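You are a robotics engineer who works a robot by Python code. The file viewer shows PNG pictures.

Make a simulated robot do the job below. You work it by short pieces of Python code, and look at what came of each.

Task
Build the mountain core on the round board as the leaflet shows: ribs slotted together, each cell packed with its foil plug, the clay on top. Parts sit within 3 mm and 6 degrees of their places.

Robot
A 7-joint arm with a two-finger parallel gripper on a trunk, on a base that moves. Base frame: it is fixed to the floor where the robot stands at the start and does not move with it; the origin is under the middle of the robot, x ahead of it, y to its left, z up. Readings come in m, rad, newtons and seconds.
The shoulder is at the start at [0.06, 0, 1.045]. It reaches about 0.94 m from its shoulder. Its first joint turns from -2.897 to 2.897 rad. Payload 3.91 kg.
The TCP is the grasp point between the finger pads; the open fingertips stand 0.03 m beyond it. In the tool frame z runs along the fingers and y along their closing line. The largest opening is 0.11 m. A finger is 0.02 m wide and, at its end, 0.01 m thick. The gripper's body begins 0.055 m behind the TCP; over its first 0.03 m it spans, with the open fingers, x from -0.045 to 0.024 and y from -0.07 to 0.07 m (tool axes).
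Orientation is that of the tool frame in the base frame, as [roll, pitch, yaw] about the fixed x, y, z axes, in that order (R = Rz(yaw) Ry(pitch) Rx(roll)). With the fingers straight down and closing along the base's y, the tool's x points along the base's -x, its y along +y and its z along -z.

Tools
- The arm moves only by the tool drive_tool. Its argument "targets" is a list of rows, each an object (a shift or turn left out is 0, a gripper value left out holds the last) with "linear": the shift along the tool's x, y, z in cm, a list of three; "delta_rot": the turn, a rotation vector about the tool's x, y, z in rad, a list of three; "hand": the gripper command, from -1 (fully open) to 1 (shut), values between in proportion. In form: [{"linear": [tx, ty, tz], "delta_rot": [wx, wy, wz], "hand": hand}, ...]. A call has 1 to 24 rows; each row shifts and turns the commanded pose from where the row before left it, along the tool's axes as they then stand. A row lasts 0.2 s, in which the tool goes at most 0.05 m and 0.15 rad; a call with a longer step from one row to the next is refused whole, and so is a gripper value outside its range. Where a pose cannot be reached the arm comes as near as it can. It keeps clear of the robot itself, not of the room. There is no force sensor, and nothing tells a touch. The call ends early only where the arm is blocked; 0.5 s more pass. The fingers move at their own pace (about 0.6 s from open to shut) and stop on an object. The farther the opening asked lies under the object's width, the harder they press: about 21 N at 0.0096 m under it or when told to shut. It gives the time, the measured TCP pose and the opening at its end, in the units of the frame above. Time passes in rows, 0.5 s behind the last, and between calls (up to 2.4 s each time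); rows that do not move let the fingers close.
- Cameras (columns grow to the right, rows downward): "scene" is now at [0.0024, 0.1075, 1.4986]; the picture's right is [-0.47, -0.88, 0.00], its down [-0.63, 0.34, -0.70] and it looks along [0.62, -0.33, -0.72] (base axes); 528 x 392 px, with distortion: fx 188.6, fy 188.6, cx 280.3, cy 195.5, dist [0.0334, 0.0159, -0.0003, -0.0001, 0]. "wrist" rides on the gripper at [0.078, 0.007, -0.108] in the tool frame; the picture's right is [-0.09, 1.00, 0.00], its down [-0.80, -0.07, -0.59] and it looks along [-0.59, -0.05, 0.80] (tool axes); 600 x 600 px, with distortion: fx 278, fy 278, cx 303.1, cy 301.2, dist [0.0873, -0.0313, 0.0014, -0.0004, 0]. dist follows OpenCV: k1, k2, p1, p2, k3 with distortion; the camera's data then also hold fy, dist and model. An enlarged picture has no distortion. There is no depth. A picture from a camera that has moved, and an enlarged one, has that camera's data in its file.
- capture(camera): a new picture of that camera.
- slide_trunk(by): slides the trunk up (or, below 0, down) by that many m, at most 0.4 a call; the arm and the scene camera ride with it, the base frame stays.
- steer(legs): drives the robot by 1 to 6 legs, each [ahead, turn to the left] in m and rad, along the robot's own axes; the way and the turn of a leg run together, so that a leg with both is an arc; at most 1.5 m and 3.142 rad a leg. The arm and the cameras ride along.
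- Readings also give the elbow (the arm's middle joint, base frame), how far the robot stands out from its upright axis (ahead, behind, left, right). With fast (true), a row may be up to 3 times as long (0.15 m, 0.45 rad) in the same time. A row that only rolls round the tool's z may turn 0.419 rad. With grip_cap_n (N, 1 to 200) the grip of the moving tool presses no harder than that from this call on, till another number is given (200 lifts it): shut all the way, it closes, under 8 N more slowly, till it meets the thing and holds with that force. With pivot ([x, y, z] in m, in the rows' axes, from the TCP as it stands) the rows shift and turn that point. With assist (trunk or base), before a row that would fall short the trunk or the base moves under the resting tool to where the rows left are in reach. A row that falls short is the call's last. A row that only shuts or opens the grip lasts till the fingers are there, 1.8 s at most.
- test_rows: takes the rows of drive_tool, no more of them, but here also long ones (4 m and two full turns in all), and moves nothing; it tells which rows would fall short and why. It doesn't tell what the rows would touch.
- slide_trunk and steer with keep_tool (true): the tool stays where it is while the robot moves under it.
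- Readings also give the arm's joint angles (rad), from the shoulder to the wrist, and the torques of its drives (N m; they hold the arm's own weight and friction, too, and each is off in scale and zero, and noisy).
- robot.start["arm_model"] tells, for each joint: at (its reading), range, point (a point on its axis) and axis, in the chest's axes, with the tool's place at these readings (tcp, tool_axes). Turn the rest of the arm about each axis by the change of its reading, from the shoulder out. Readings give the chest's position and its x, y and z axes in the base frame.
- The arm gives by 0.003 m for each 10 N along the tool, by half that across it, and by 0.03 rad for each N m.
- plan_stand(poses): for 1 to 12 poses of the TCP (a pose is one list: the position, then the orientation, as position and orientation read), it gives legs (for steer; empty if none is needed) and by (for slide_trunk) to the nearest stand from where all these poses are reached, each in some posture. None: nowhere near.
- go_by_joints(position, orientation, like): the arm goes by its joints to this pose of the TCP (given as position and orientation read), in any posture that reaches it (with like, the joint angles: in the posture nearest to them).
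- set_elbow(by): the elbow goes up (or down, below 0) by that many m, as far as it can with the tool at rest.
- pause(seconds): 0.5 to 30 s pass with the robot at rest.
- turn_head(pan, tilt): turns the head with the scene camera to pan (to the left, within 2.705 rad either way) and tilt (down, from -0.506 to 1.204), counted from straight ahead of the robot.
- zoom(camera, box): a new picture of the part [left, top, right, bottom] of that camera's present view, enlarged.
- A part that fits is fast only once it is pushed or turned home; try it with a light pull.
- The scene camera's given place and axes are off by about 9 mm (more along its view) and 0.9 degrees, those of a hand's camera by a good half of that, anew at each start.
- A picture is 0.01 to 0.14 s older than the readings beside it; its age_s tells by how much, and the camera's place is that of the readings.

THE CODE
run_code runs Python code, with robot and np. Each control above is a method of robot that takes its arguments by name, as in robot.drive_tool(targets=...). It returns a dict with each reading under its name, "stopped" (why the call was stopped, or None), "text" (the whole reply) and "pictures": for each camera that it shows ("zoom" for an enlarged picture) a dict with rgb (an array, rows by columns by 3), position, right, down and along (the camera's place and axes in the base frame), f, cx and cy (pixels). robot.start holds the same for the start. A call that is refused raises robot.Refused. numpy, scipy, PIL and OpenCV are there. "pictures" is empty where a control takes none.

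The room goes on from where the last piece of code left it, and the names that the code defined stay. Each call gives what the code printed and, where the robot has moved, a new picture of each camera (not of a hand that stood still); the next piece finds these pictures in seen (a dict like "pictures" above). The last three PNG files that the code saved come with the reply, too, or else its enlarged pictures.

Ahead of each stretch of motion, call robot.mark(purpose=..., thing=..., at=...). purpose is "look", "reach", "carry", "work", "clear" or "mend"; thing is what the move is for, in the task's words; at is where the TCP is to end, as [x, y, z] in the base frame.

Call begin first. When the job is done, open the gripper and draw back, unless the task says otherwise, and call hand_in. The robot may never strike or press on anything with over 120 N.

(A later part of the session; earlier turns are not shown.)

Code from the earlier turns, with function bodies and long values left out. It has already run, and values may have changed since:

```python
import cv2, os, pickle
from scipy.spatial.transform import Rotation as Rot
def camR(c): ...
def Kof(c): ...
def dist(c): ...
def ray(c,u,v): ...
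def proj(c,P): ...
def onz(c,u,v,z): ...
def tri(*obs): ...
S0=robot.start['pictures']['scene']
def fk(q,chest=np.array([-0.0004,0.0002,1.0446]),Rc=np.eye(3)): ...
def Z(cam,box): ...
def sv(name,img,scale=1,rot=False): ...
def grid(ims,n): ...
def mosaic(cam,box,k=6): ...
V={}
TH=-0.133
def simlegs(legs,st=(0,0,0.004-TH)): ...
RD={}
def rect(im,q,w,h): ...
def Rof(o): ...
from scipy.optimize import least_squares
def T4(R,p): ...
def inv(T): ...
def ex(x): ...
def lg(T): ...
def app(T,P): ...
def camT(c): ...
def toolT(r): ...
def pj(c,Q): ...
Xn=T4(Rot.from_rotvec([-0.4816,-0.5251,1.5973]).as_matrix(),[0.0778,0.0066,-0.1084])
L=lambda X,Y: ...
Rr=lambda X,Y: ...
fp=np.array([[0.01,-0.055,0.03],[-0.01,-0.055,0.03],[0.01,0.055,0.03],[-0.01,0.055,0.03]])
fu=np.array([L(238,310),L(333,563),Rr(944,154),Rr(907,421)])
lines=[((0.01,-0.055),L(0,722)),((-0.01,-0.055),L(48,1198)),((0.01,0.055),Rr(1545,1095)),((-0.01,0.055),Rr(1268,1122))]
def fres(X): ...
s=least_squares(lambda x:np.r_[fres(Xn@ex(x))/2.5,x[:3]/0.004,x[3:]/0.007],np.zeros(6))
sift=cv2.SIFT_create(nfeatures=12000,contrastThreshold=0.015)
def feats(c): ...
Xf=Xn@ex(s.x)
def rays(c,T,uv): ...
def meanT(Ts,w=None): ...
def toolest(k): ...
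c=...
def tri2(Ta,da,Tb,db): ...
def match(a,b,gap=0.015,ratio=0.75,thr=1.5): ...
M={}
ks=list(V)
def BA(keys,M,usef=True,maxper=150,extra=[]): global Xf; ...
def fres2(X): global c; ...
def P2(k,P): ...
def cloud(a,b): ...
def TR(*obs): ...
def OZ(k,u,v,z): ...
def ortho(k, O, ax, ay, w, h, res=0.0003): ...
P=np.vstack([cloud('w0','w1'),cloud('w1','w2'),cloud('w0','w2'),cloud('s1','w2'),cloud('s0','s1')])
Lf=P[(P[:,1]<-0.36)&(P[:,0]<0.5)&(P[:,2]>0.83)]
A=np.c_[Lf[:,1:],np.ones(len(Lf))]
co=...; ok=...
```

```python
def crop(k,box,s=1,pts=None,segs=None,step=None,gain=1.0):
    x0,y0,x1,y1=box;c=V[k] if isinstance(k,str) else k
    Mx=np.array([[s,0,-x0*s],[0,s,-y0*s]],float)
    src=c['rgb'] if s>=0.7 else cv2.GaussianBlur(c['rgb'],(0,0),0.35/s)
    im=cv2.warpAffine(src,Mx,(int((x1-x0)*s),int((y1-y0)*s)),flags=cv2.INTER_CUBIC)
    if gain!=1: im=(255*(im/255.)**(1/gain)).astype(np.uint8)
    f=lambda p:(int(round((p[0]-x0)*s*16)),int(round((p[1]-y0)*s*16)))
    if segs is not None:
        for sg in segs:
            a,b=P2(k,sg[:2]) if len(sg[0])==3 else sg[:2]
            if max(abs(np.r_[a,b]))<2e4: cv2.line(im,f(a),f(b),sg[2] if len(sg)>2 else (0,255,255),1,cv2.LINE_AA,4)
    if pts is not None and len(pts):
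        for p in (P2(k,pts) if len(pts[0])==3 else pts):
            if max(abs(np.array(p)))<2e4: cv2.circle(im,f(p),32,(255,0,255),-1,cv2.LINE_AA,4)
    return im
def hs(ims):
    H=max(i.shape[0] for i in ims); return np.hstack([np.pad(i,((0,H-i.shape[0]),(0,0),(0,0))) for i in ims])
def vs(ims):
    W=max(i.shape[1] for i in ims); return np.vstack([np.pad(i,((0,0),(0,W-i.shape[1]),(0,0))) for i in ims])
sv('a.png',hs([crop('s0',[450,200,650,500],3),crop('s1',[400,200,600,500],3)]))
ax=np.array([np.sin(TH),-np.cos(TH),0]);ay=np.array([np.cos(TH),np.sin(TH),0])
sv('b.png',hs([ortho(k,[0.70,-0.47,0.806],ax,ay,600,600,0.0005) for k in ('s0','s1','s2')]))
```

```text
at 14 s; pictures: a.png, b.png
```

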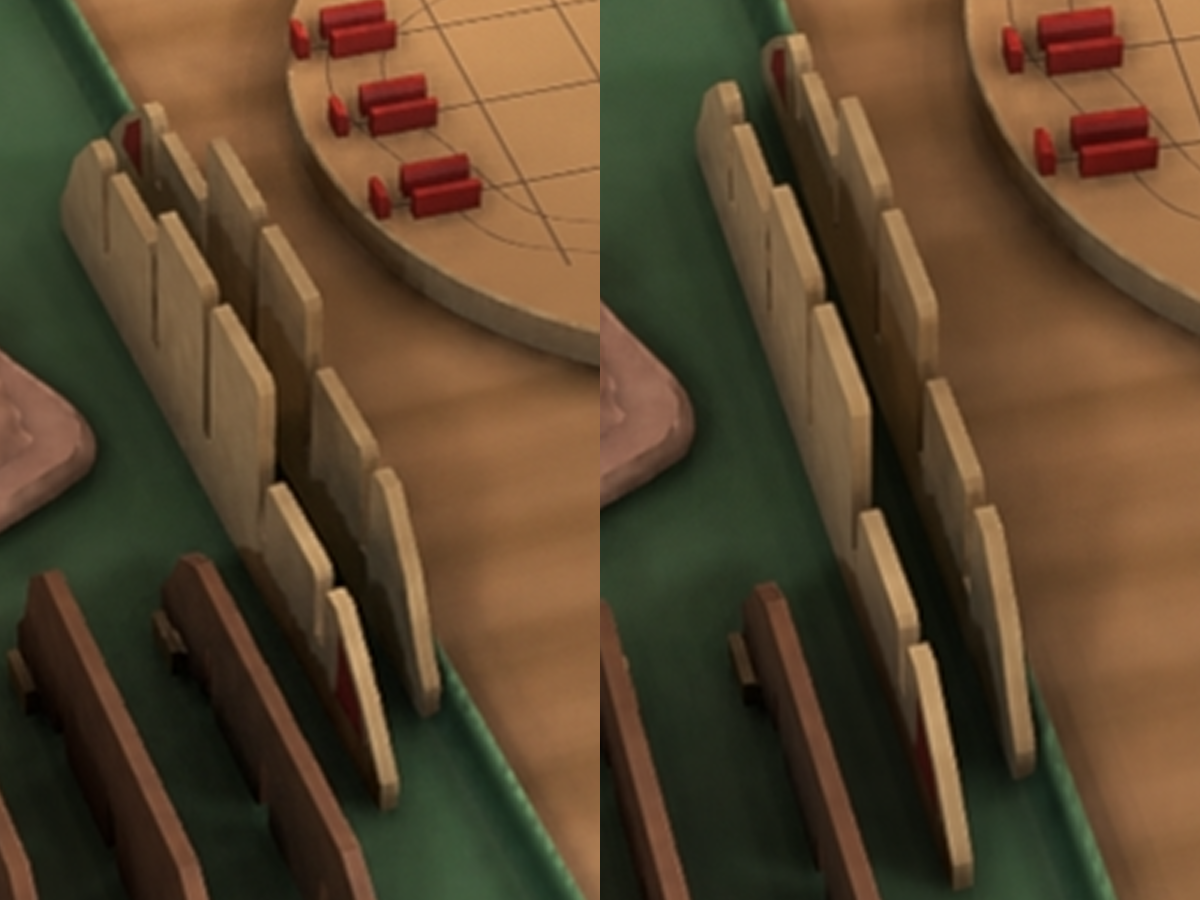

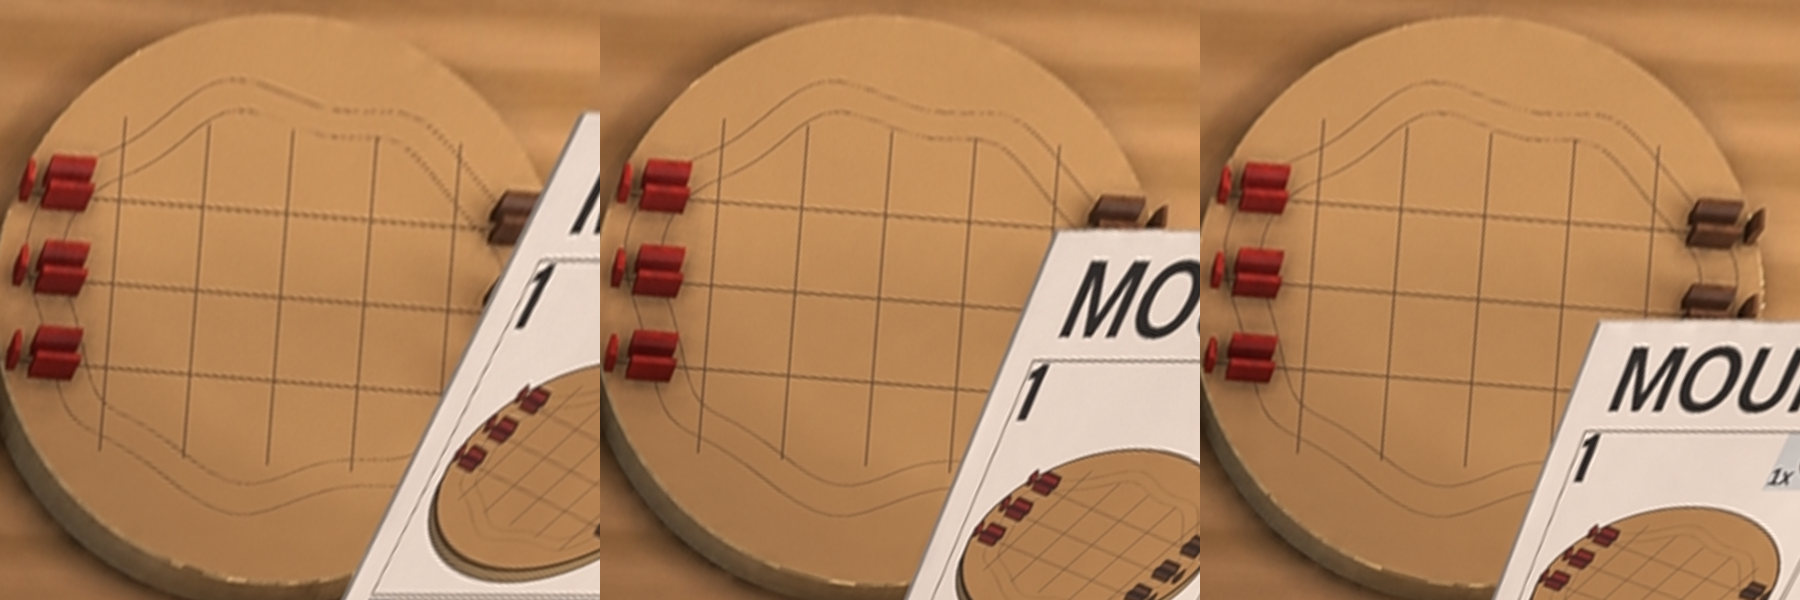

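```python
a0=lambda X,Y:('s0',450+X/3,200+Y/3); a1=lambda X,Y:('s1',400+(X-600)/3,200+Y/3)
RT=Rot.from_euler('z',TH).as_matrix()
pk=dict(Bnear=((389,808),(963,888)),Btall1=((221,307),(825,306)),Btall2=((170,212),(780,187)),Blow=((280,484),(872,511)),Bmid=((119,174),(743,124)),Bn2=((339,589),(921,645)),Bf=((101,141),(728,83)),
 Anear=((430,713),(1024,776)),At1=((271,227),(891,210)),At2=((220,140),(849,98)),Amid=((327,369),(937,380)),An2=((386,469),(987,507)),Af=((153,103),(797,35)))
Q={}
for n,(p,q) in pk.items():
    P,e=TR(a0(*p),a1(*q));Q[n]=P;print(n,P,RT.T@P,e)
Bc=np.array([0.70,-0.47,0.8075])-0.010*ax+0.001*ay;print(Bc,RT.T@Bc)
print(ax,ay)
sv('a.png',hs([crop('s0',[270,310,470,630],3),crop('s1',[190,300,390,670],3)]))
```

```text
Bnear [ 0.4805 -0.2036  0.8021] [ 0.5033 -0.1381  0.8021] [0.1, 0.1]
Btall1 [ 0.6047 -0.2201  0.8749] [ 0.6286 -0.138   0.8749] [0.2, 0.2]
Btall2 [ 0.641  -0.2232  0.8809] [ 0.665  -0.1362  0.8809] [0.1, 0.1]
Blow [ 0.5597 -0.2138  0.8491] [ 0.5831 -0.1377  0.8491] [0.1, 0.1]
Bmid [ 0.6885 -0.2311  0.8568] [ 0.7131 -0.1377  0.8568] [0.0, 0.0]
Bn2 [ 0.519 -0.209  0.848] [ 0.5421 -0.1383  0.848 ] [0.0, 0.0]
Bf [ 0.7033 -0.2326  0.8581] [ 0.728  -0.1373  0.8581] [0.1, 0.1]
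Anear [ 0.5036 -0.2301  0.8027] [ 0.5297 -0.1613  0.8027] [0.1, 0.1]
At1 [ 0.6264 -0.2473  0.8767] [ 0.6537 -0.1621  0.8767] [0.3, 0.3]
At2 [ 0.6681 -0.2535  0.8759] [ 0.6959 -0.1627  0.8759] [0.4, 0.4]
Amid [ 0.5826 -0.2409  0.861 ] [ 0.6094 -0.1616  0.861 ] [0.2, 0.2]
An2 [ 0.5427 -0.2365  0.859 ] [ 0.5693 -0.1625  0.859 ] [0.2, 0.2]
Af [ 0.7248 -0.2611  0.8467] [ 0.753  -0.1627  0.8467] [0.1, 0.1]
[ 0.7023 -0.4602  0.8075] [ 0.7571 -0.363   0.8075]
[-0.1326 -0.9912  0.    ] [ 0.9912 -0.1326  0.    ]
at 14 s; pictures: a.png
```

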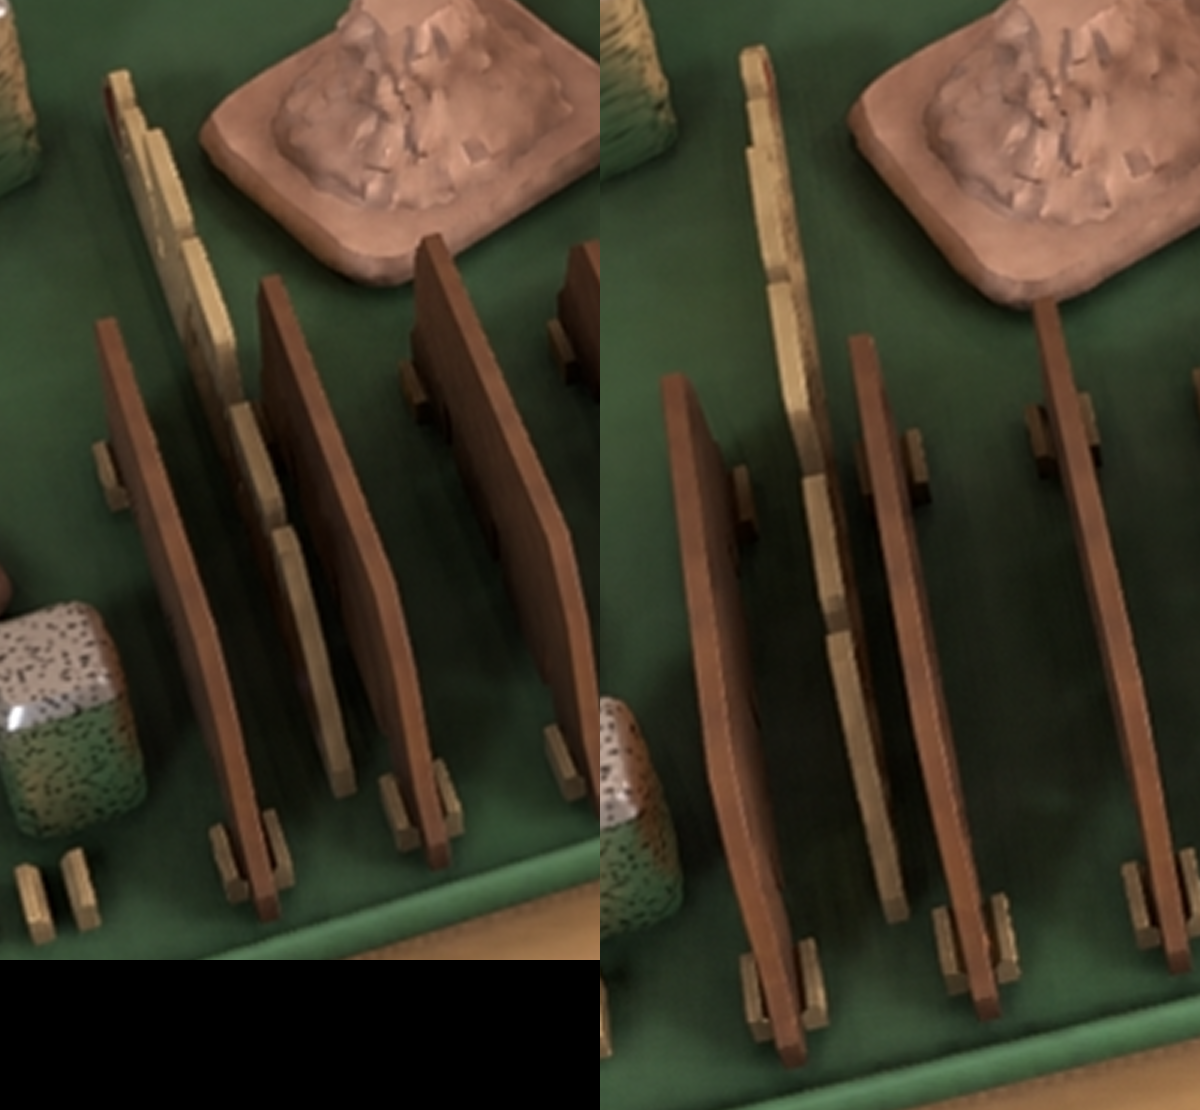

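```python
c=V['w2']
def inTool(uv,axis,val,c=V['w2']):
    d=rays(c,Xf,uv)[0];o=Xf[:3,3];return o+d*(val-o[axis])/d[axis]
for p in [(944,154),(1010,147),(1060,142),(1110,160),(1165,225),(1270,380),(1335,393),(1397,397),(1560,610),(1795,855),(1545,1095)]:
    print(p,inTool(Rr(*p),0,0.0095)*1000)
c0=dict(S0);c2=dict(seen['scene'])
print('shelf corner',tri((c0,112,19),(c2,99,52)))
from scipy.spatial.transform import Slerp
def tb(u,v,z): return RT@np.array([u,v,z])
def Rdown(head,tilt=0.):
    # head: heading (base frame) in which the hand camera looks; tilt: fingers lean that way
    return Rot.from_euler('z',head).as_matrix()@Rot.from_euler('y',-tilt).as_matrix()@np.diag([-1.,1,-1])
def hd(w): return float(np.clip(1-2*w/0.11,-1,1))
def plan(T0,wps,v=0.045,w=0.13,acc=0.015,rad=0.04,vend=0.004,width=None,wspan=(0.0,0.7),w0=None):
    Ts=[T0]+list(wps); ts=[0.];PP=[T0[:3,3]];RR=[Rot.from_matrix(T0[:3,:3])]
    for A,B in zip(Ts,Ts[1:]):
        d=max(np.linalg.norm(B[:3,3]-A[:3,3]),np.linalg.norm(lg(inv(A)@B)[3:])*v/w,1e-6)
        ts.append(ts[-1]+d);PP.append(B[:3,3]);RR.append(Rot.from_matrix(B[:3,:3]))
    ts=np.array(ts);PP=np.array(PP);sl=Slerp(ts,Rot.concatenate(RR));Ltot=ts[-1]
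    lin=lambda s:T4(sl(np.clip(s,0,Ltot)).as_matrix(),[np.interp(s,ts,PP[:,i]) for i in range(3)])
    def mix(A,B,t): return T4(A[:3,:3]@Rot.from_rotvec(lg(inv(A)@B)[3:]*t).as_matrix(),A[:3,3]*(1-t)+B[:3,3]*t)
    def at(s):
        for i in range(1,len(ts)-1):
            r=min(rad,0.5*(ts[i]-ts[i-1]),0.5*(ts[i+1]-ts[i]))
            if abs(s-ts[i])<r:
                t=(s-ts[i]+r)/(2*r);A,B,C=lin(ts[i]-r),Ts[i],lin(ts[i]+r)
                return mix(mix(A,B,t),mix(B,C,t),t)
        return lin(s)
    n=1
    while True:
        st=np.array([min(v,acc*(i+1),vend+acc*(n-1-i)) for i in range(n)])
        if st.sum()>=Ltot: break
        n+=1
    ss=np.cumsum(st)*Ltot/st.sum()
    rows=[];P=T0;path=[]
    for i,s_ in enumerate(ss):
        N=at(s_);d=lg(inv(P)@N);P=N;path.append(N)
        row=dict(linear=[float(x) for x in d[:3]*100],delta_rot=[float(x) for x in d[3:]])
        if width is not None:
            f=(i+1)/n
            if f>wspan[0]:
                t=min(1,(f-wspan[0])/(wspan[1]-wspan[0]));a=WID if w0 is None else w0
                row['hand']=hd(a+(width-a)*t)
        rows.append(row)
    return rows,path
WID=0.11
CMD=V['w2']['tool0'].copy()
hA=T4(Rdown(TH),tb(0.656,-0.162,1.03))
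rows,path=plan(CMD,[T4(Rdown(TH),tb(0.48,-0.19,1.19)),T4(Rdown(TH),tb(0.64,-0.162,1.11)),hA],width=0.016,rad=0.08)
print(len(rows));print(np.array([RT.T@p[:3,3] for p in path]))
print(robot.test_rows(targets=rows)['text'])
```

```text
(944, 154) [ 9.5    55.2543 30.1495]
(1010, 147) [ 9.5    59.1413 30.3193]
(1060, 142) [ 9.5    62.0716 30.4105]
(1110, 160) [ 9.5    64.0477 27.7045]
(1165, 225) [ 9.5    64.3335 19.7291]
(1270, 380) [ 9.5    63.7108  3.4778]
(1335, 393) [ 9.5    66.2422  1.8563]
(1397, 397) [ 9.5    68.9158  1.0728]
(1560, 610) [  9.5     68.4058 -16.3929]
(1795, 855) [  9.5     69.6303 -32.3224]
(1545, 1095) [  9.5     55.0348 -43.2913]
shelf corner (array([0.8082, 0.1612, 1.443 ]), [0.0022, 0.0022])
16
[[ 0.2864 -0.401   1.2179]
 [ 0.3055 -0.3802  1.2152]
 [ 0.3341 -0.349   1.211 ]
 [ 0.3627 -0.3178  1.2069]
 [ 0.3914 -0.2866  1.2028]
 [ 0.42   -0.2553  1.1986]
 [ 0.4494 -0.2262  1.1933]
 [ 0.4811 -0.2034  1.1842]
 [ 0.5152 -0.1871  1.1711]
 [ 0.5517 -0.1775  1.1542]
 [ 0.5893 -0.1709  1.1354]
 [ 0.624  -0.1649  1.1144]
 [ 0.6447 -0.1622  1.0823]
 [ 0.6517 -0.162   1.0513]
 [ 0.6553 -0.162   1.0337]
 [ 0.656  -0.162   1.03  ]]
every row is in reach
at 14 s; pictures: scene, wrist
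```

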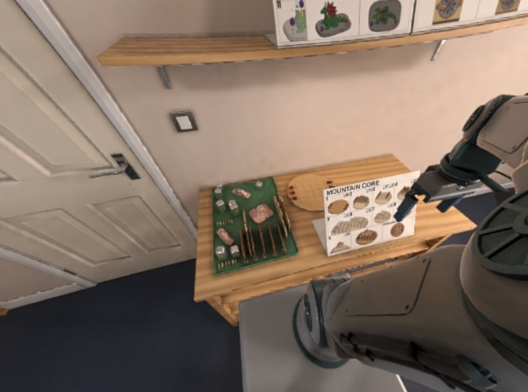

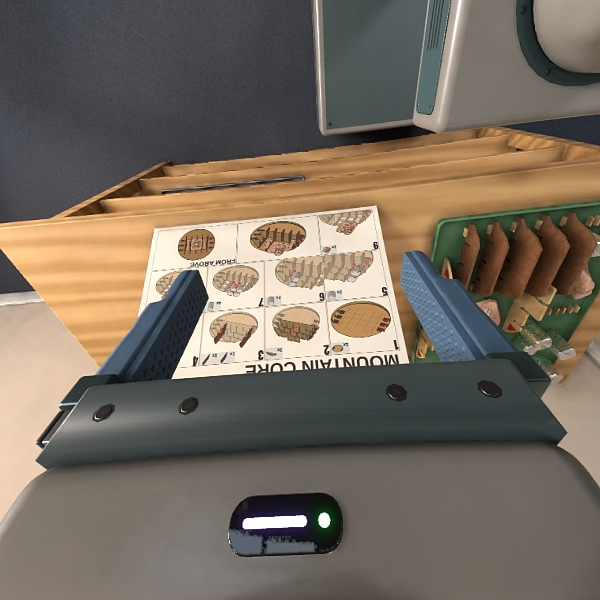

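```python
LOG=[]
def go(wps,width=None,cap=None,extra=0,**kw):
    global CMD,WID,LAST
    rows,path=plan(CMD,wps,width=width,**kw)
    rows+= [dict(linear=[0,0,0])]*extra
    i=0
    while i<len(rows):
        a=dict(targets=rows[i:i+24])
        if cap is not None: a['grip_cap_n']=cap
        r=robot.drive_tool(**a); i+=24
        if r['stopped']: print('STOPPED',r['stopped'],r['text']); CMD=toolT(r); LAST=r; return r
    CMD=path[-1].copy()
    if width is not None: WID=width
    LAST=r; rep(r); return r
def rep(r):
    d=lg(inv(CMD)@toolT(r)); LOG.append((CMD.copy(),toolT(r),r['joint angles'],r['joint torques']))
    print('t',r['clock'],'uvz',RT.T@r['position'],'err(tool) mm',np.round(d[:3]*1000,1),'mrad',np.round(d[3:]*1000,1),'w',r['width'],'elbow',np.round(RT.T@r['elbow'],3),'chest z',r['chest position'][2]); print('  q',r['joint angles'],'tq',r['joint torques'])
def grip(width,cap=None):
    global WID,LAST
    a=dict(targets=[dict(hand=hd(width))])
    if cap is not None: a['grip_cap_n']=cap
    r=robot.drive_tool(**a);WID=width;LAST=r;rep(r);return r
def snap(k,box=(0,0,600,400),z=4):
    RD[k]={a:b for a,b in LAST.items() if a!='pictures'};V[k]=mosaic('wrist',list(box),z);V[k]['tool0']=toolest(k);V[k]['T']=V[k]['tool0']@Xf;V[k]['cmd']=CMD.copy()
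    print(k,V[k]['rgb'].shape)
robot.mark(purpose='reach',thing='first light rib',at=list(tb(0.656,-0.162,0.89)))
r=go([T4(Rdown(TH),tb(0.48,-0.19,1.19)),T4(Rdown(TH),tb(0.64,-0.162,1.11)),hA],width=0.016,rad=0.08)
snap('w3',z=5)
sv('a.png',V['w3']['rgb'],0.65,rot=True)
```

```text
t 17.4 uvz [ 0.6559 -0.1615  1.0284] err(tool) mm [0.1 0.5 1.6] mrad [4.6 2.  2.6] w 0.0159 elbow [ 0.373 -0.124  1.439] chest z 1.1347
  q [-0.086, 0.548, -0.161, 1.765, 0.106, 0.841, -0.14] tq [-0.86, -18.25, -0.4, -5.08, 0.0, 0.1, 0.03]
w3 (1942, 2890, 3)
at 17 s; pictures: scene, wrist, a.png
```

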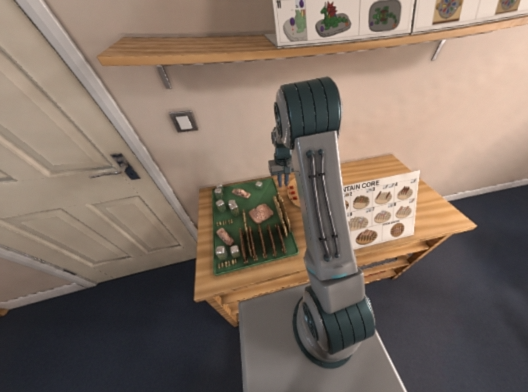

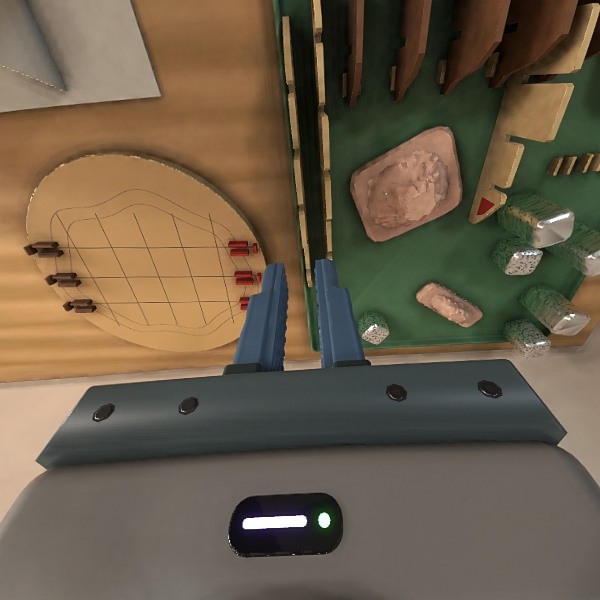

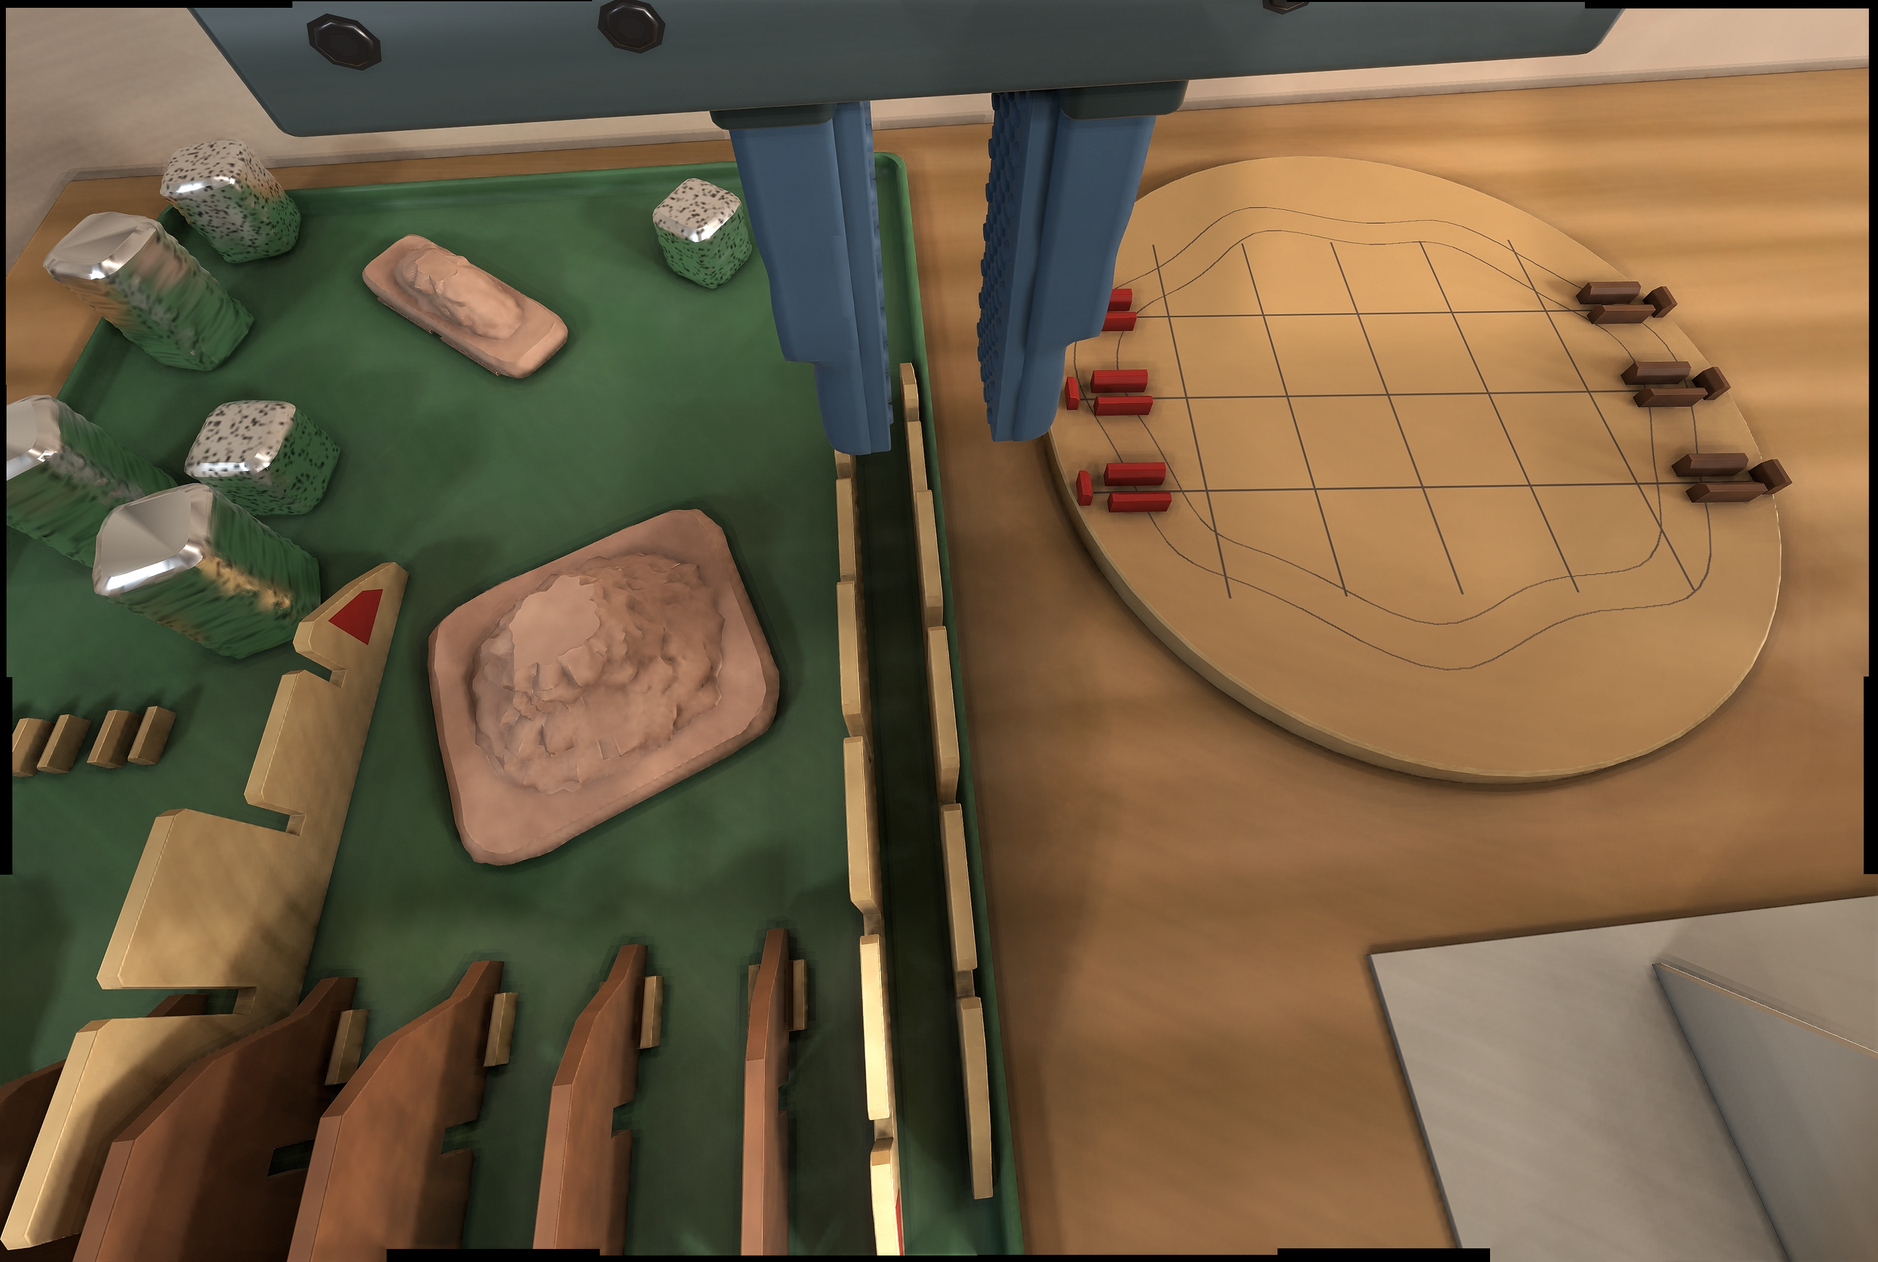

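```python
from scipy.ndimage import map_coordinates,gaussian_filter1d
PITCH=0.042
def gray(k):
    c=V[k]
    if 'g' not in c: c['g']=cv2.cvtColor(c['rgb'],cv2.COLOR_RGB2GRAY)
    return c['g']
def gridpts(step=0.003):
    P=[];D=[]
    for i in range(-2,3):
        for y in np.arange(-0.078,0.0781,step):
            if min(abs(y-j*PITCH) for j in (-1,0,1))>0.003 and not(abs(i)==2 and abs(y)>0.05): P.append([i*PITCH,y,0]);D.append([0,1,0])
    for j in (-1,0,1):
        for x in np.arange(-0.096,0.0961,step):
            if min(abs(x-i*PITCH) for i in range(-2,3))>0.003: P.append([x,j*PITCH,0]);D.append([1,0,0])
    return np.array(P),np.array(D,float)
def prof(k,Tco,P,D,R,img=None,nal=5,dal=1.5):
    c=V[k];Q=app(Tco,P);uv=pj(c,Q);t=pj(c,app(Tco,P+D*1e-4))-uv;t/=np.linalg.norm(t,axis=1)[:,None];n=np.c_[-t[:,1],t[:,0]]
    s=np.arange(-R,R+0.01,0.5);al=(np.arange(nal)-(nal-1)/2)*dal
    pts=uv[:,None,None,:]+s[None,:,None,None]*n[:,None,None,:]+al[None,None,:,None]*t[:,None,None,:]
    img=gray(k) if img is None else img
    m=pts.reshape(len(P),-1,2).astype(np.float32)
    I=cv2.remap(img,m[...,0],m[...,1],cv2.INTER_LINEAR).astype(float)
    I=I.reshape(len(P),len(s),nal,-1).mean(2)
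    H,W=img.shape[:2];ok=(uv[:,0]>R+8)&(uv[:,0]<W-R-8)&(uv[:,1]>R+8)&(uv[:,1]<H-R-8)&(Q[:,2]>0.02)
    return uv,n,s,I,ok
def peak(r,s):
    j=np.argmax(r[:,2:-2],1)+2;i=np.arange(len(r));a,b,c_=r[i,j-1],r[i,j],r[i,j+1]
    return s[j]+0.5*np.clip(0.5*(a-c_)/(a-2*b+c_-1e-9),-1,1),b,j
def meas_grid(k,Tco,R=10,sig=1.5):
    P,D=gridpts();uv,n,s,I,ok=prof(k,Tco,P,D,R+8,V[k]['rgb'])
    G=I.mean(2);rr=gaussian_filter1d(np.log(G+10),sig*2,1,order=2)*(sig*2)**2
    off,st,j=peak(np.where(abs(s)[None]<=R,rr,-1),s);i=np.arange(len(P))
    Lc=I[i,np.clip(j-12,0,len(s)-1)];Rc=I[i,np.clip(j+12,0,len(s)-1)]
    good=lambda C:(C[:,0]>1.1*C[:,1])&(C[:,1]>1.15*C[:,2])&(C[:,0]<1.6*C[:,1])&(C[:,0]>70)
    ok&=(st>0.015)&good(Lc)&good(Rc)&(abs(Lc.mean(1)/Rc.mean(1).clip(1)-1)<0.12)
    return P[ok],(uv+n*off[:,None])[ok],n[ok]
def eres(k,Tco,ms): return ((pj(V[k],app(Tco,ms[0]))-ms[1])*ms[2]).sum(1)
def rob(q): return np.sign(q)*np.sqrt(np.log1p(q*q))
def fit6(k,Tco,meas,Rs=(20,8,4),sd=(0.01,)*3+(0.03,)*3):
    T0=Tco.copy();x=np.zeros(6)
    for R in Rs:
        ms=meas(k,T0@ex(x),R)
        x=least_squares(lambda x:np.r_[rob(eres(k,T0@ex(x),ms)/max(0.7,R/6)),x/np.array(sd)],x,x_scale=0.001).x
    Tco=T0@ex(x);e=eres(k,Tco,ms)
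    return Tco,ms,(len(e),round(float(np.median(abs(e))),2))
TB=T4(Rot.from_euler('z',TH-np.pi/2-0.077).as_matrix(),Bc)
MS={}
for k in ('s0','s1','s2','w3'):
    Tco,ms,q=fit6(k,inv(V[k]['T'])@TB,meas_grid,Rs=(20,8,4) if k[0]=='w' else (6,3))
    MS[k]=ms;print(k,q,lg(inv(TB)@V[k]['T']@Tco))
feats(V['w3'])
for a in ks: M[a,'w3']=match(a,'w3');print(a,len(M[a,'w3']))
im=V['w3']['rgb'];sv('a.png',crop('w3',[1200,1150,1700,1450],3))
```

```text
s0 (347, 0.02) [-0.0006 -0.0003 -0.0008 -0.003  -0.0001 -0.0022]
s1 (314, 0.02) [-0.0011 -0.001  -0.0008 -0.003  -0.0008 -0.0026]
s2 (312, 0.02) [-0.0011 -0.0007 -0.0016 -0.002  -0.0008 -0.0026]
w3 (356, 0.02) [-0.0015 -0.0047  0.0034 -0.0037 -0.0006 -0.0018]
s0 0
w0 0
s1 10
w1 111
s2 19
w2 44
at 17 s; pictures: a.png
```

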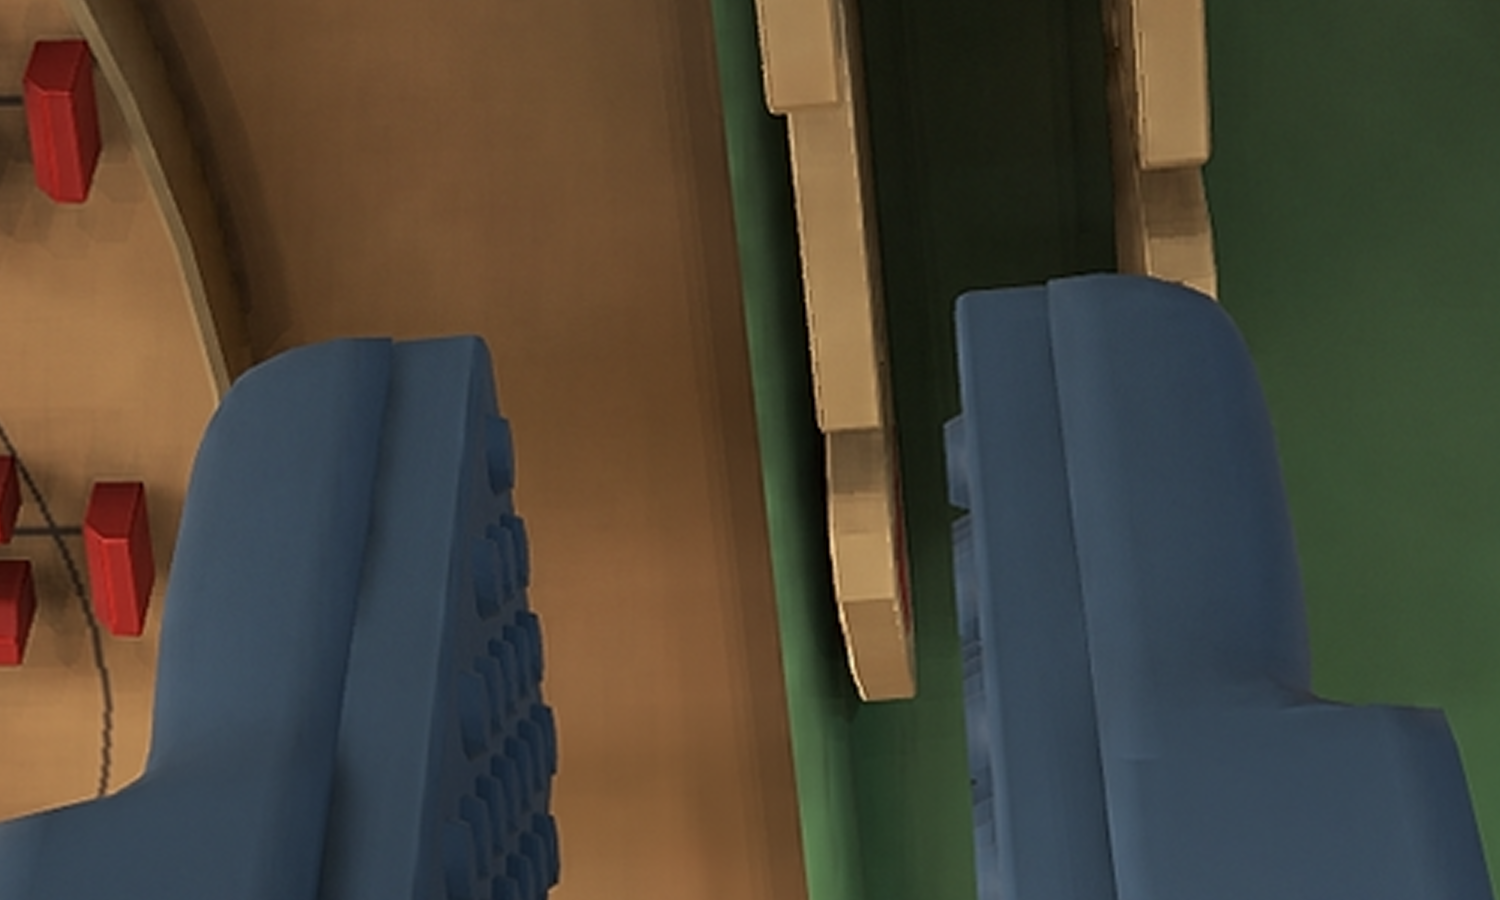

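```python
for a in ks:
    if len(M[a,'w3']): 
        P=cloud(a,'w3');print(a,len(P),len(set(M[a,'w3'][:,1])),np.round(P[:4],3))
c3=lambda X,Y:(1200+X/3,1150+Y/3)
FING=[('w2',0.055,[(1,-1,L(238,310)),(-1,-1,L(333,563)),(1,1,Rr(944,154)),(-1,1,Rr(907,421))],[(1,-1,L(0,722)),(-1,-1,L(48,1198)),(1,1,Rr(1545,1095)),(-1,1,Rr(1268,1122))]),
      ('w3',0.008,[(1,-1,c3(476,336)),(1,1,c3(957,294))],[(1,-1,c3(414,898)),(1,1,c3(986,898))])]
def fres3(X,g):
    e=[];Xi=inv(X)
    for k,h,ps,ls in FING:
        c=V[k];f=lambda sx,sy,z:[sx*g[1],sy*(h+g[0]),z]
        for sx,sy,uv in ps: e+=list(pj(c,app(Xi,[f(sx,sy,g[2])]))[0]-uv)
        for sx,sy,uv in ls:
            a,b=pj(c,app(Xi,[f(sx,sy,0.03),f(sx,sy,-0.03)]));d=(b-a)/np.linalg.norm(b-a);e.append(d[0]*(uv[1]-a[1])-d[1]*(uv[0]-a[0]))
    return np.array(e)
TB0=TB.copy();ST={}
def BA2(keys,maxper=60):
    global Xf,TB,BS
    rng=np.random.default_rng(0);prs=[]
    for (a,b),ij in M.items():
        if a in keys and b in keys and len(ij):
            if len(ij)>maxper: ij=ij[rng.choice(len(ij),maxper,replace=False)]
            prs.append((a,b,V[a]['kp'][ij[:,0]],V[b]['kp'][ij[:,1]]))
    N=20;g0=np.array([0.0004,0.0097,0.030])
    def poses(x):
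        X=Xn@ex(x[:6]);Sx=ex(x[6:12]);T={}
        for i,k in enumerate(keys):
            d=ex(x[N+6*i:N+6+6*i]);T[k]=V[k]['tool0']@d@X if k[0]=='w' else camT(V[k])@Sx@d
        return X,T,TB0@ex(np.r_[x[12:15],0,0,x[15]])
    def res(x):
        X,T,B=poses(x);e=[]
        for a,b,ua,ub in prs:
            da=rays(V[a],T[a],ua);db=rays(V[b],T[b],ub);t=T[b][:3,3]-T[a][:3,3];t/=np.linalg.norm(t)
            na=np.cross(t,da);nb=np.cross(t,db)
            e.append(rob((na*db).sum(1)/np.sqrt((nb**2).sum(1)/V[a]['f']**2+(na**2).sum(1)/V[b]['f']**2)/0.4))
        for k in keys:
            if k in MS: e.append(rob(eres(k,inv(T[k])@B,(MS[k][0][::2]*(1+x[16]),MS[k][1][::2],MS[k][2][::2]))/0.2))
        e+=[x[:3]/0.004,x[3:6]/0.007,x[6:9]/0.007,x[9:12]/0.011,[x[16]/0.003],x[17:20]/0.0004]
        for i,k in enumerate(keys):
            d=x[N+6*i:N+6+6*i]
            e+=[d[:3]/0.0005,d[3:]/0.0012] if k[0]=='w' else [d[:3]/0.001,d[3:]/0.002]
        e.append(fres3(X,g0+x[17:20])/3)
        return np.concatenate(e)
    x0=np.zeros(N+6*len(keys))
    if 'g' in ST: x0[:N]=ST['g']
    else: x0[:12]=BA.xprev[:12]
    for i,k in enumerate(keys):
        if k in ST: x0[N+6*i:N+6+6*i]=ST[k]
    s=least_squares(res,x0,x_scale=0.001);X,T,TB=poses(s.x);Xf=X;ST['g']=s.x[:N];BS=1+s.x[16]
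    sd=np.sqrt(np.diag(np.linalg.inv(s.jac.T@s.jac)))
    print('cost',s.cost,'X',lg(X),'sd',sd[:6]);print('board',lg(TB),'sd',sd[12:17],'scale',s.x[16],'fing',g0+s.x[17:20],np.round(fres3(X,g0+s.x[17:20]),1))
    for i,k in enumerate(keys):
        ST[k]=s.x[N+6*i:N+6+6*i];V[k]['T']=T[k];print(k,np.round(ST[k]*1000,1),round(float(np.median(abs(eres(k,inv(T[k])@TB,(MS[k][0]*BS,)+MS[k][1:])))),2) if k in MS else '')
for a in ks: M.pop((a,'w3'))
BA2(ks+['w3'])
```

```text
s1 2 10 [[ 0.681 -0.341  0.812]
 [ 0.763 -0.382  0.809]]
w1 0 111 []
s2 2 16 [[ 0.611 -0.297  0.796]
 [ 0.681 -0.341  0.812]]
w2 1 44 [[0.835 0.033 0.864]]
cost 161.17251557815285 X [ 0.082   0.0085 -0.1046 -0.4857 -0.5265  1.604 ] sd [0.0002 0.0003 0.0006 0.0008 0.001  0.0011]
board [ 0.6973 -0.4561  0.8142 -0.     -0.     -1.7842] sd [0.0005 0.0007 0.0009 0.0013 0.0012] scale -0.0068257733199864725 fing [0.0006 0.0096 0.03  ] [ 0.9  0.3 -1.2 -0.5 -1.6 -1.  -0.6  2.5 -0.4 -2.8  0.1 -1.1  2.  -0.5 -1.8  0.   2.4  4.5]
s0 [-0.3  0.3 -0.   0.3 -0.1  0.1] 0.02
w0 [-0.3 -0.2  0.   0.1 -0.4 -0.9] 
s1 [ 0.2  0.  -0.1  0.1 -0.3 -0. ] 0.02
w1 [ 0.5  0.   0.1 -0.1  0.6  0. ] 
s2 [ 0.1 -0.2  0.   0.1  0.  -0. ] 0.02
w2 [ 0.1  0.1 -0.4  0.4  0.8  0.2] 
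w3 [-0.3  0.1  0.3 -0.4 -1.   0.2] 0.02
at 17 s; pictures: none, as the robot has not moved
```

```python
def rv(k,X,Y,s=1,x0=0,y0=0):
    H,W=V[k]['rgb'].shape[:2]; return (k,W-1-(x0+X/s),H-1-(y0+Y/s))
def uvz(P): return np.round(RT.T@P,4)
p3=lambda X,Y:rv('w3',X,Y,0.65)
for n,o in dict(redlow=[p3(368,644),rv('w1',363,474),rv('w2',507,580)],redtip=[p3(383,589),rv('w1',381,437),rv('w2',522,545)],redtop=[p3(329,620),rv('w1',315,421),rv('w2',469,540)]).items():
    P,e=TR(*o);print(n,uvz(P),e)
b0=lambda X,Y:('s0',270+X/3,310+Y/3); b1=lambda X,Y:('s1',190+(X-600)/3,300+Y/3)
for n,(p,q) in dict(Cnear=((345,793),(898,918)),Cn2=((286,530),(838,634)),Cmid=((240,405),(814,479)),Ct=((192,239),(778,284)),D1n=((268,918),(793,1063)),D1top=((106,320),(674,376)),D2n=((439,866),(987,1016)),D2top=((270,279),(861,338)),D3top=((432,235),(1045,300))).items():
    P,e=TR(b0(*p),b1(*q));print(n,uvz(P),e)
for n,(p,q) in pk.items():
    P,e=TR(a0(*p),a1(*q));print(n,uvz(P),e)
U=RT[:,0];Vv=RT[:,1];Zz=np.array([0,0,1.])
```

```text
redlow [0.6881 0.0302 0.8165] [0.8, 0.7, 0.2]
redtip [0.7073 0.0301 0.8166] [0.7, 0.4, 0.2]
redtop [0.6881 0.0307 0.8411] [0.5, 0.6, 0.4]
Cnear [0.4621 0.034  0.8041] [0.1, 0.1]
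Cn2 [0.499  0.0333 0.863 ] [0.5, 0.5]
Cmid [0.5411 0.0333 0.8628] [0.0, 0.0]
Ct [0.5826 0.033  0.8818] [0.1, 0.1]
D1n [0.4343 0.0608 0.8041] [0.1, 0.1]
D1top [0.5659 0.0592 0.8784] [0.2, 0.2]
D2n [0.4337 0.0188 0.8046] [0.2, 0.2]
D2top [0.5666 0.0173 0.8768] [0.2, 0.2]
D3top [ 0.564  -0.0247  0.8798] [0.3, 0.3]
Bnear [ 0.5034 -0.1382  0.8043] [0.1, 0.1]
Btall1 [ 0.6284 -0.1381  0.8776] [0.2, 0.2]
Btall2 [ 0.6647 -0.1364  0.8837] [0.2, 0.2]
Blow [ 0.5831 -0.1378  0.8515] [0.1, 0.1]
Bmid [ 0.7127 -0.1379  0.8599] [0.1, 0.1]
Bn2 [ 0.5422 -0.1384  0.8503] [0.0, 0.0]
Bf [ 0.7276 -0.1375  0.8613] [0.1, 0.1]
Anear [ 0.5298 -0.1614  0.805 ] [0.1, 0.1]
At1 [ 0.6534 -0.1623  0.8794] [0.3, 0.3]
At2 [ 0.6955 -0.1628  0.8789] [0.4, 0.4]
Amid [ 0.6092 -0.1617  0.8636] [0.2, 0.2]
An2 [ 0.5692 -0.1626  0.8613] [0.2, 0.2]
Af [ 0.7525 -0.1629  0.8501] [0.1, 0.1]
at 17 s; pictures: none, as the robot has not moved
```

```python
def ticks(im,res,step=0.01,c=(0,0)):
    im=im.copy();h,w=im.shape[:2]
    for i in range(-40,41):
        x=int(round(w/2+(i*step-c[0])/res));y=int(round(h/2-(i*step-c[1])/res))
        if 0<=x<w: cv2.line(im,(x,0),(x,8),(255,255,0),1);cv2.putText(im,str(round(i*step*1000)),(x-12,20),0,0.35,(255,255,0),1,cv2.LINE_AA)
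        if 0<=y<h: cv2.line(im,(0,y),(8,y),(255,255,0),1);cv2.putText(im,str(round(i*step*1000)),(10,y+4),0,0.35,(255,255,0),1,cv2.LINE_AA)
    return im
ims=[ticks(ortho(k,tb(0.589,0.0303,0.844),U,Zz,1400,500,0.0002),0.0002,c=(0,0.04)) for k in ('w3','w2')]
ims.append(ticks(ortho('s0',tb(0.629,-0.1355,0.844),-U,Zz,1400,500,0.0002),0.0002,c=(0,0.04)))
sv('a.png',vs(ims))
```

```text
at 17 s; pictures: a.png
```

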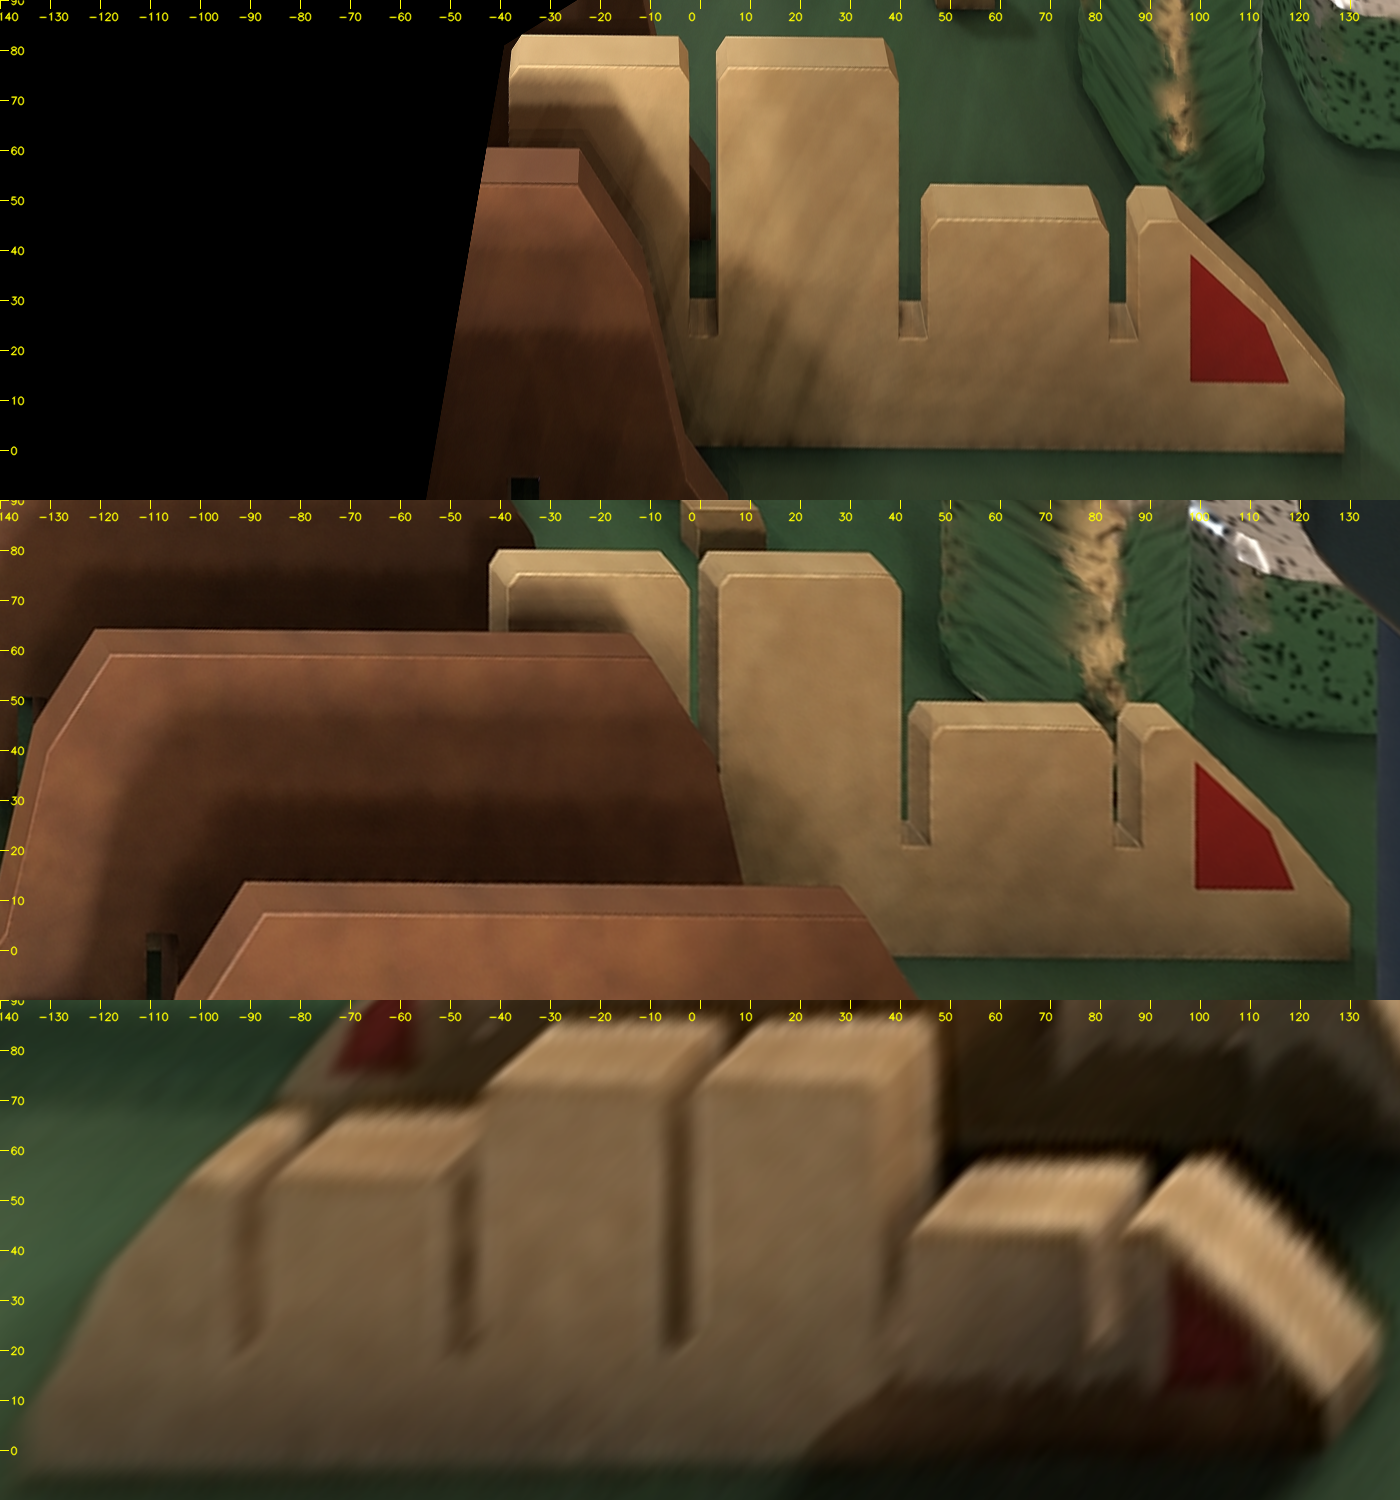

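```python
ims=[]
for v_,k in [(-0.109,'w1'),(-0.067,'w1'),(-0.025,'w1'),(-0.025,'w2')]:
    ims.append(ticks(ortho(k,tb(0.517,v_-0.002,0.844),U,Zz,950,500,0.0002),0.0002,c=(0,0.04)))
sv('a.png',(255*(grid(ims,2)/255.)**0.7).astype(np.uint8))
ims=[ticks(ortho('w3',app(TB,[x,-0.021,0]),TB[:3,0],TB[:3,1],600,800,0.0001),0.0001,0.005,c=(x,-0.021)) for x in (-0.118,0.122)]
sv('b.png',hs(ims))
print(app(inv(TB),V['w3']['T'][:3,3]))
```

```text
[-0.1925 -0.1931  0.3189]
at 17 s; pictures: a.png, b.png
```

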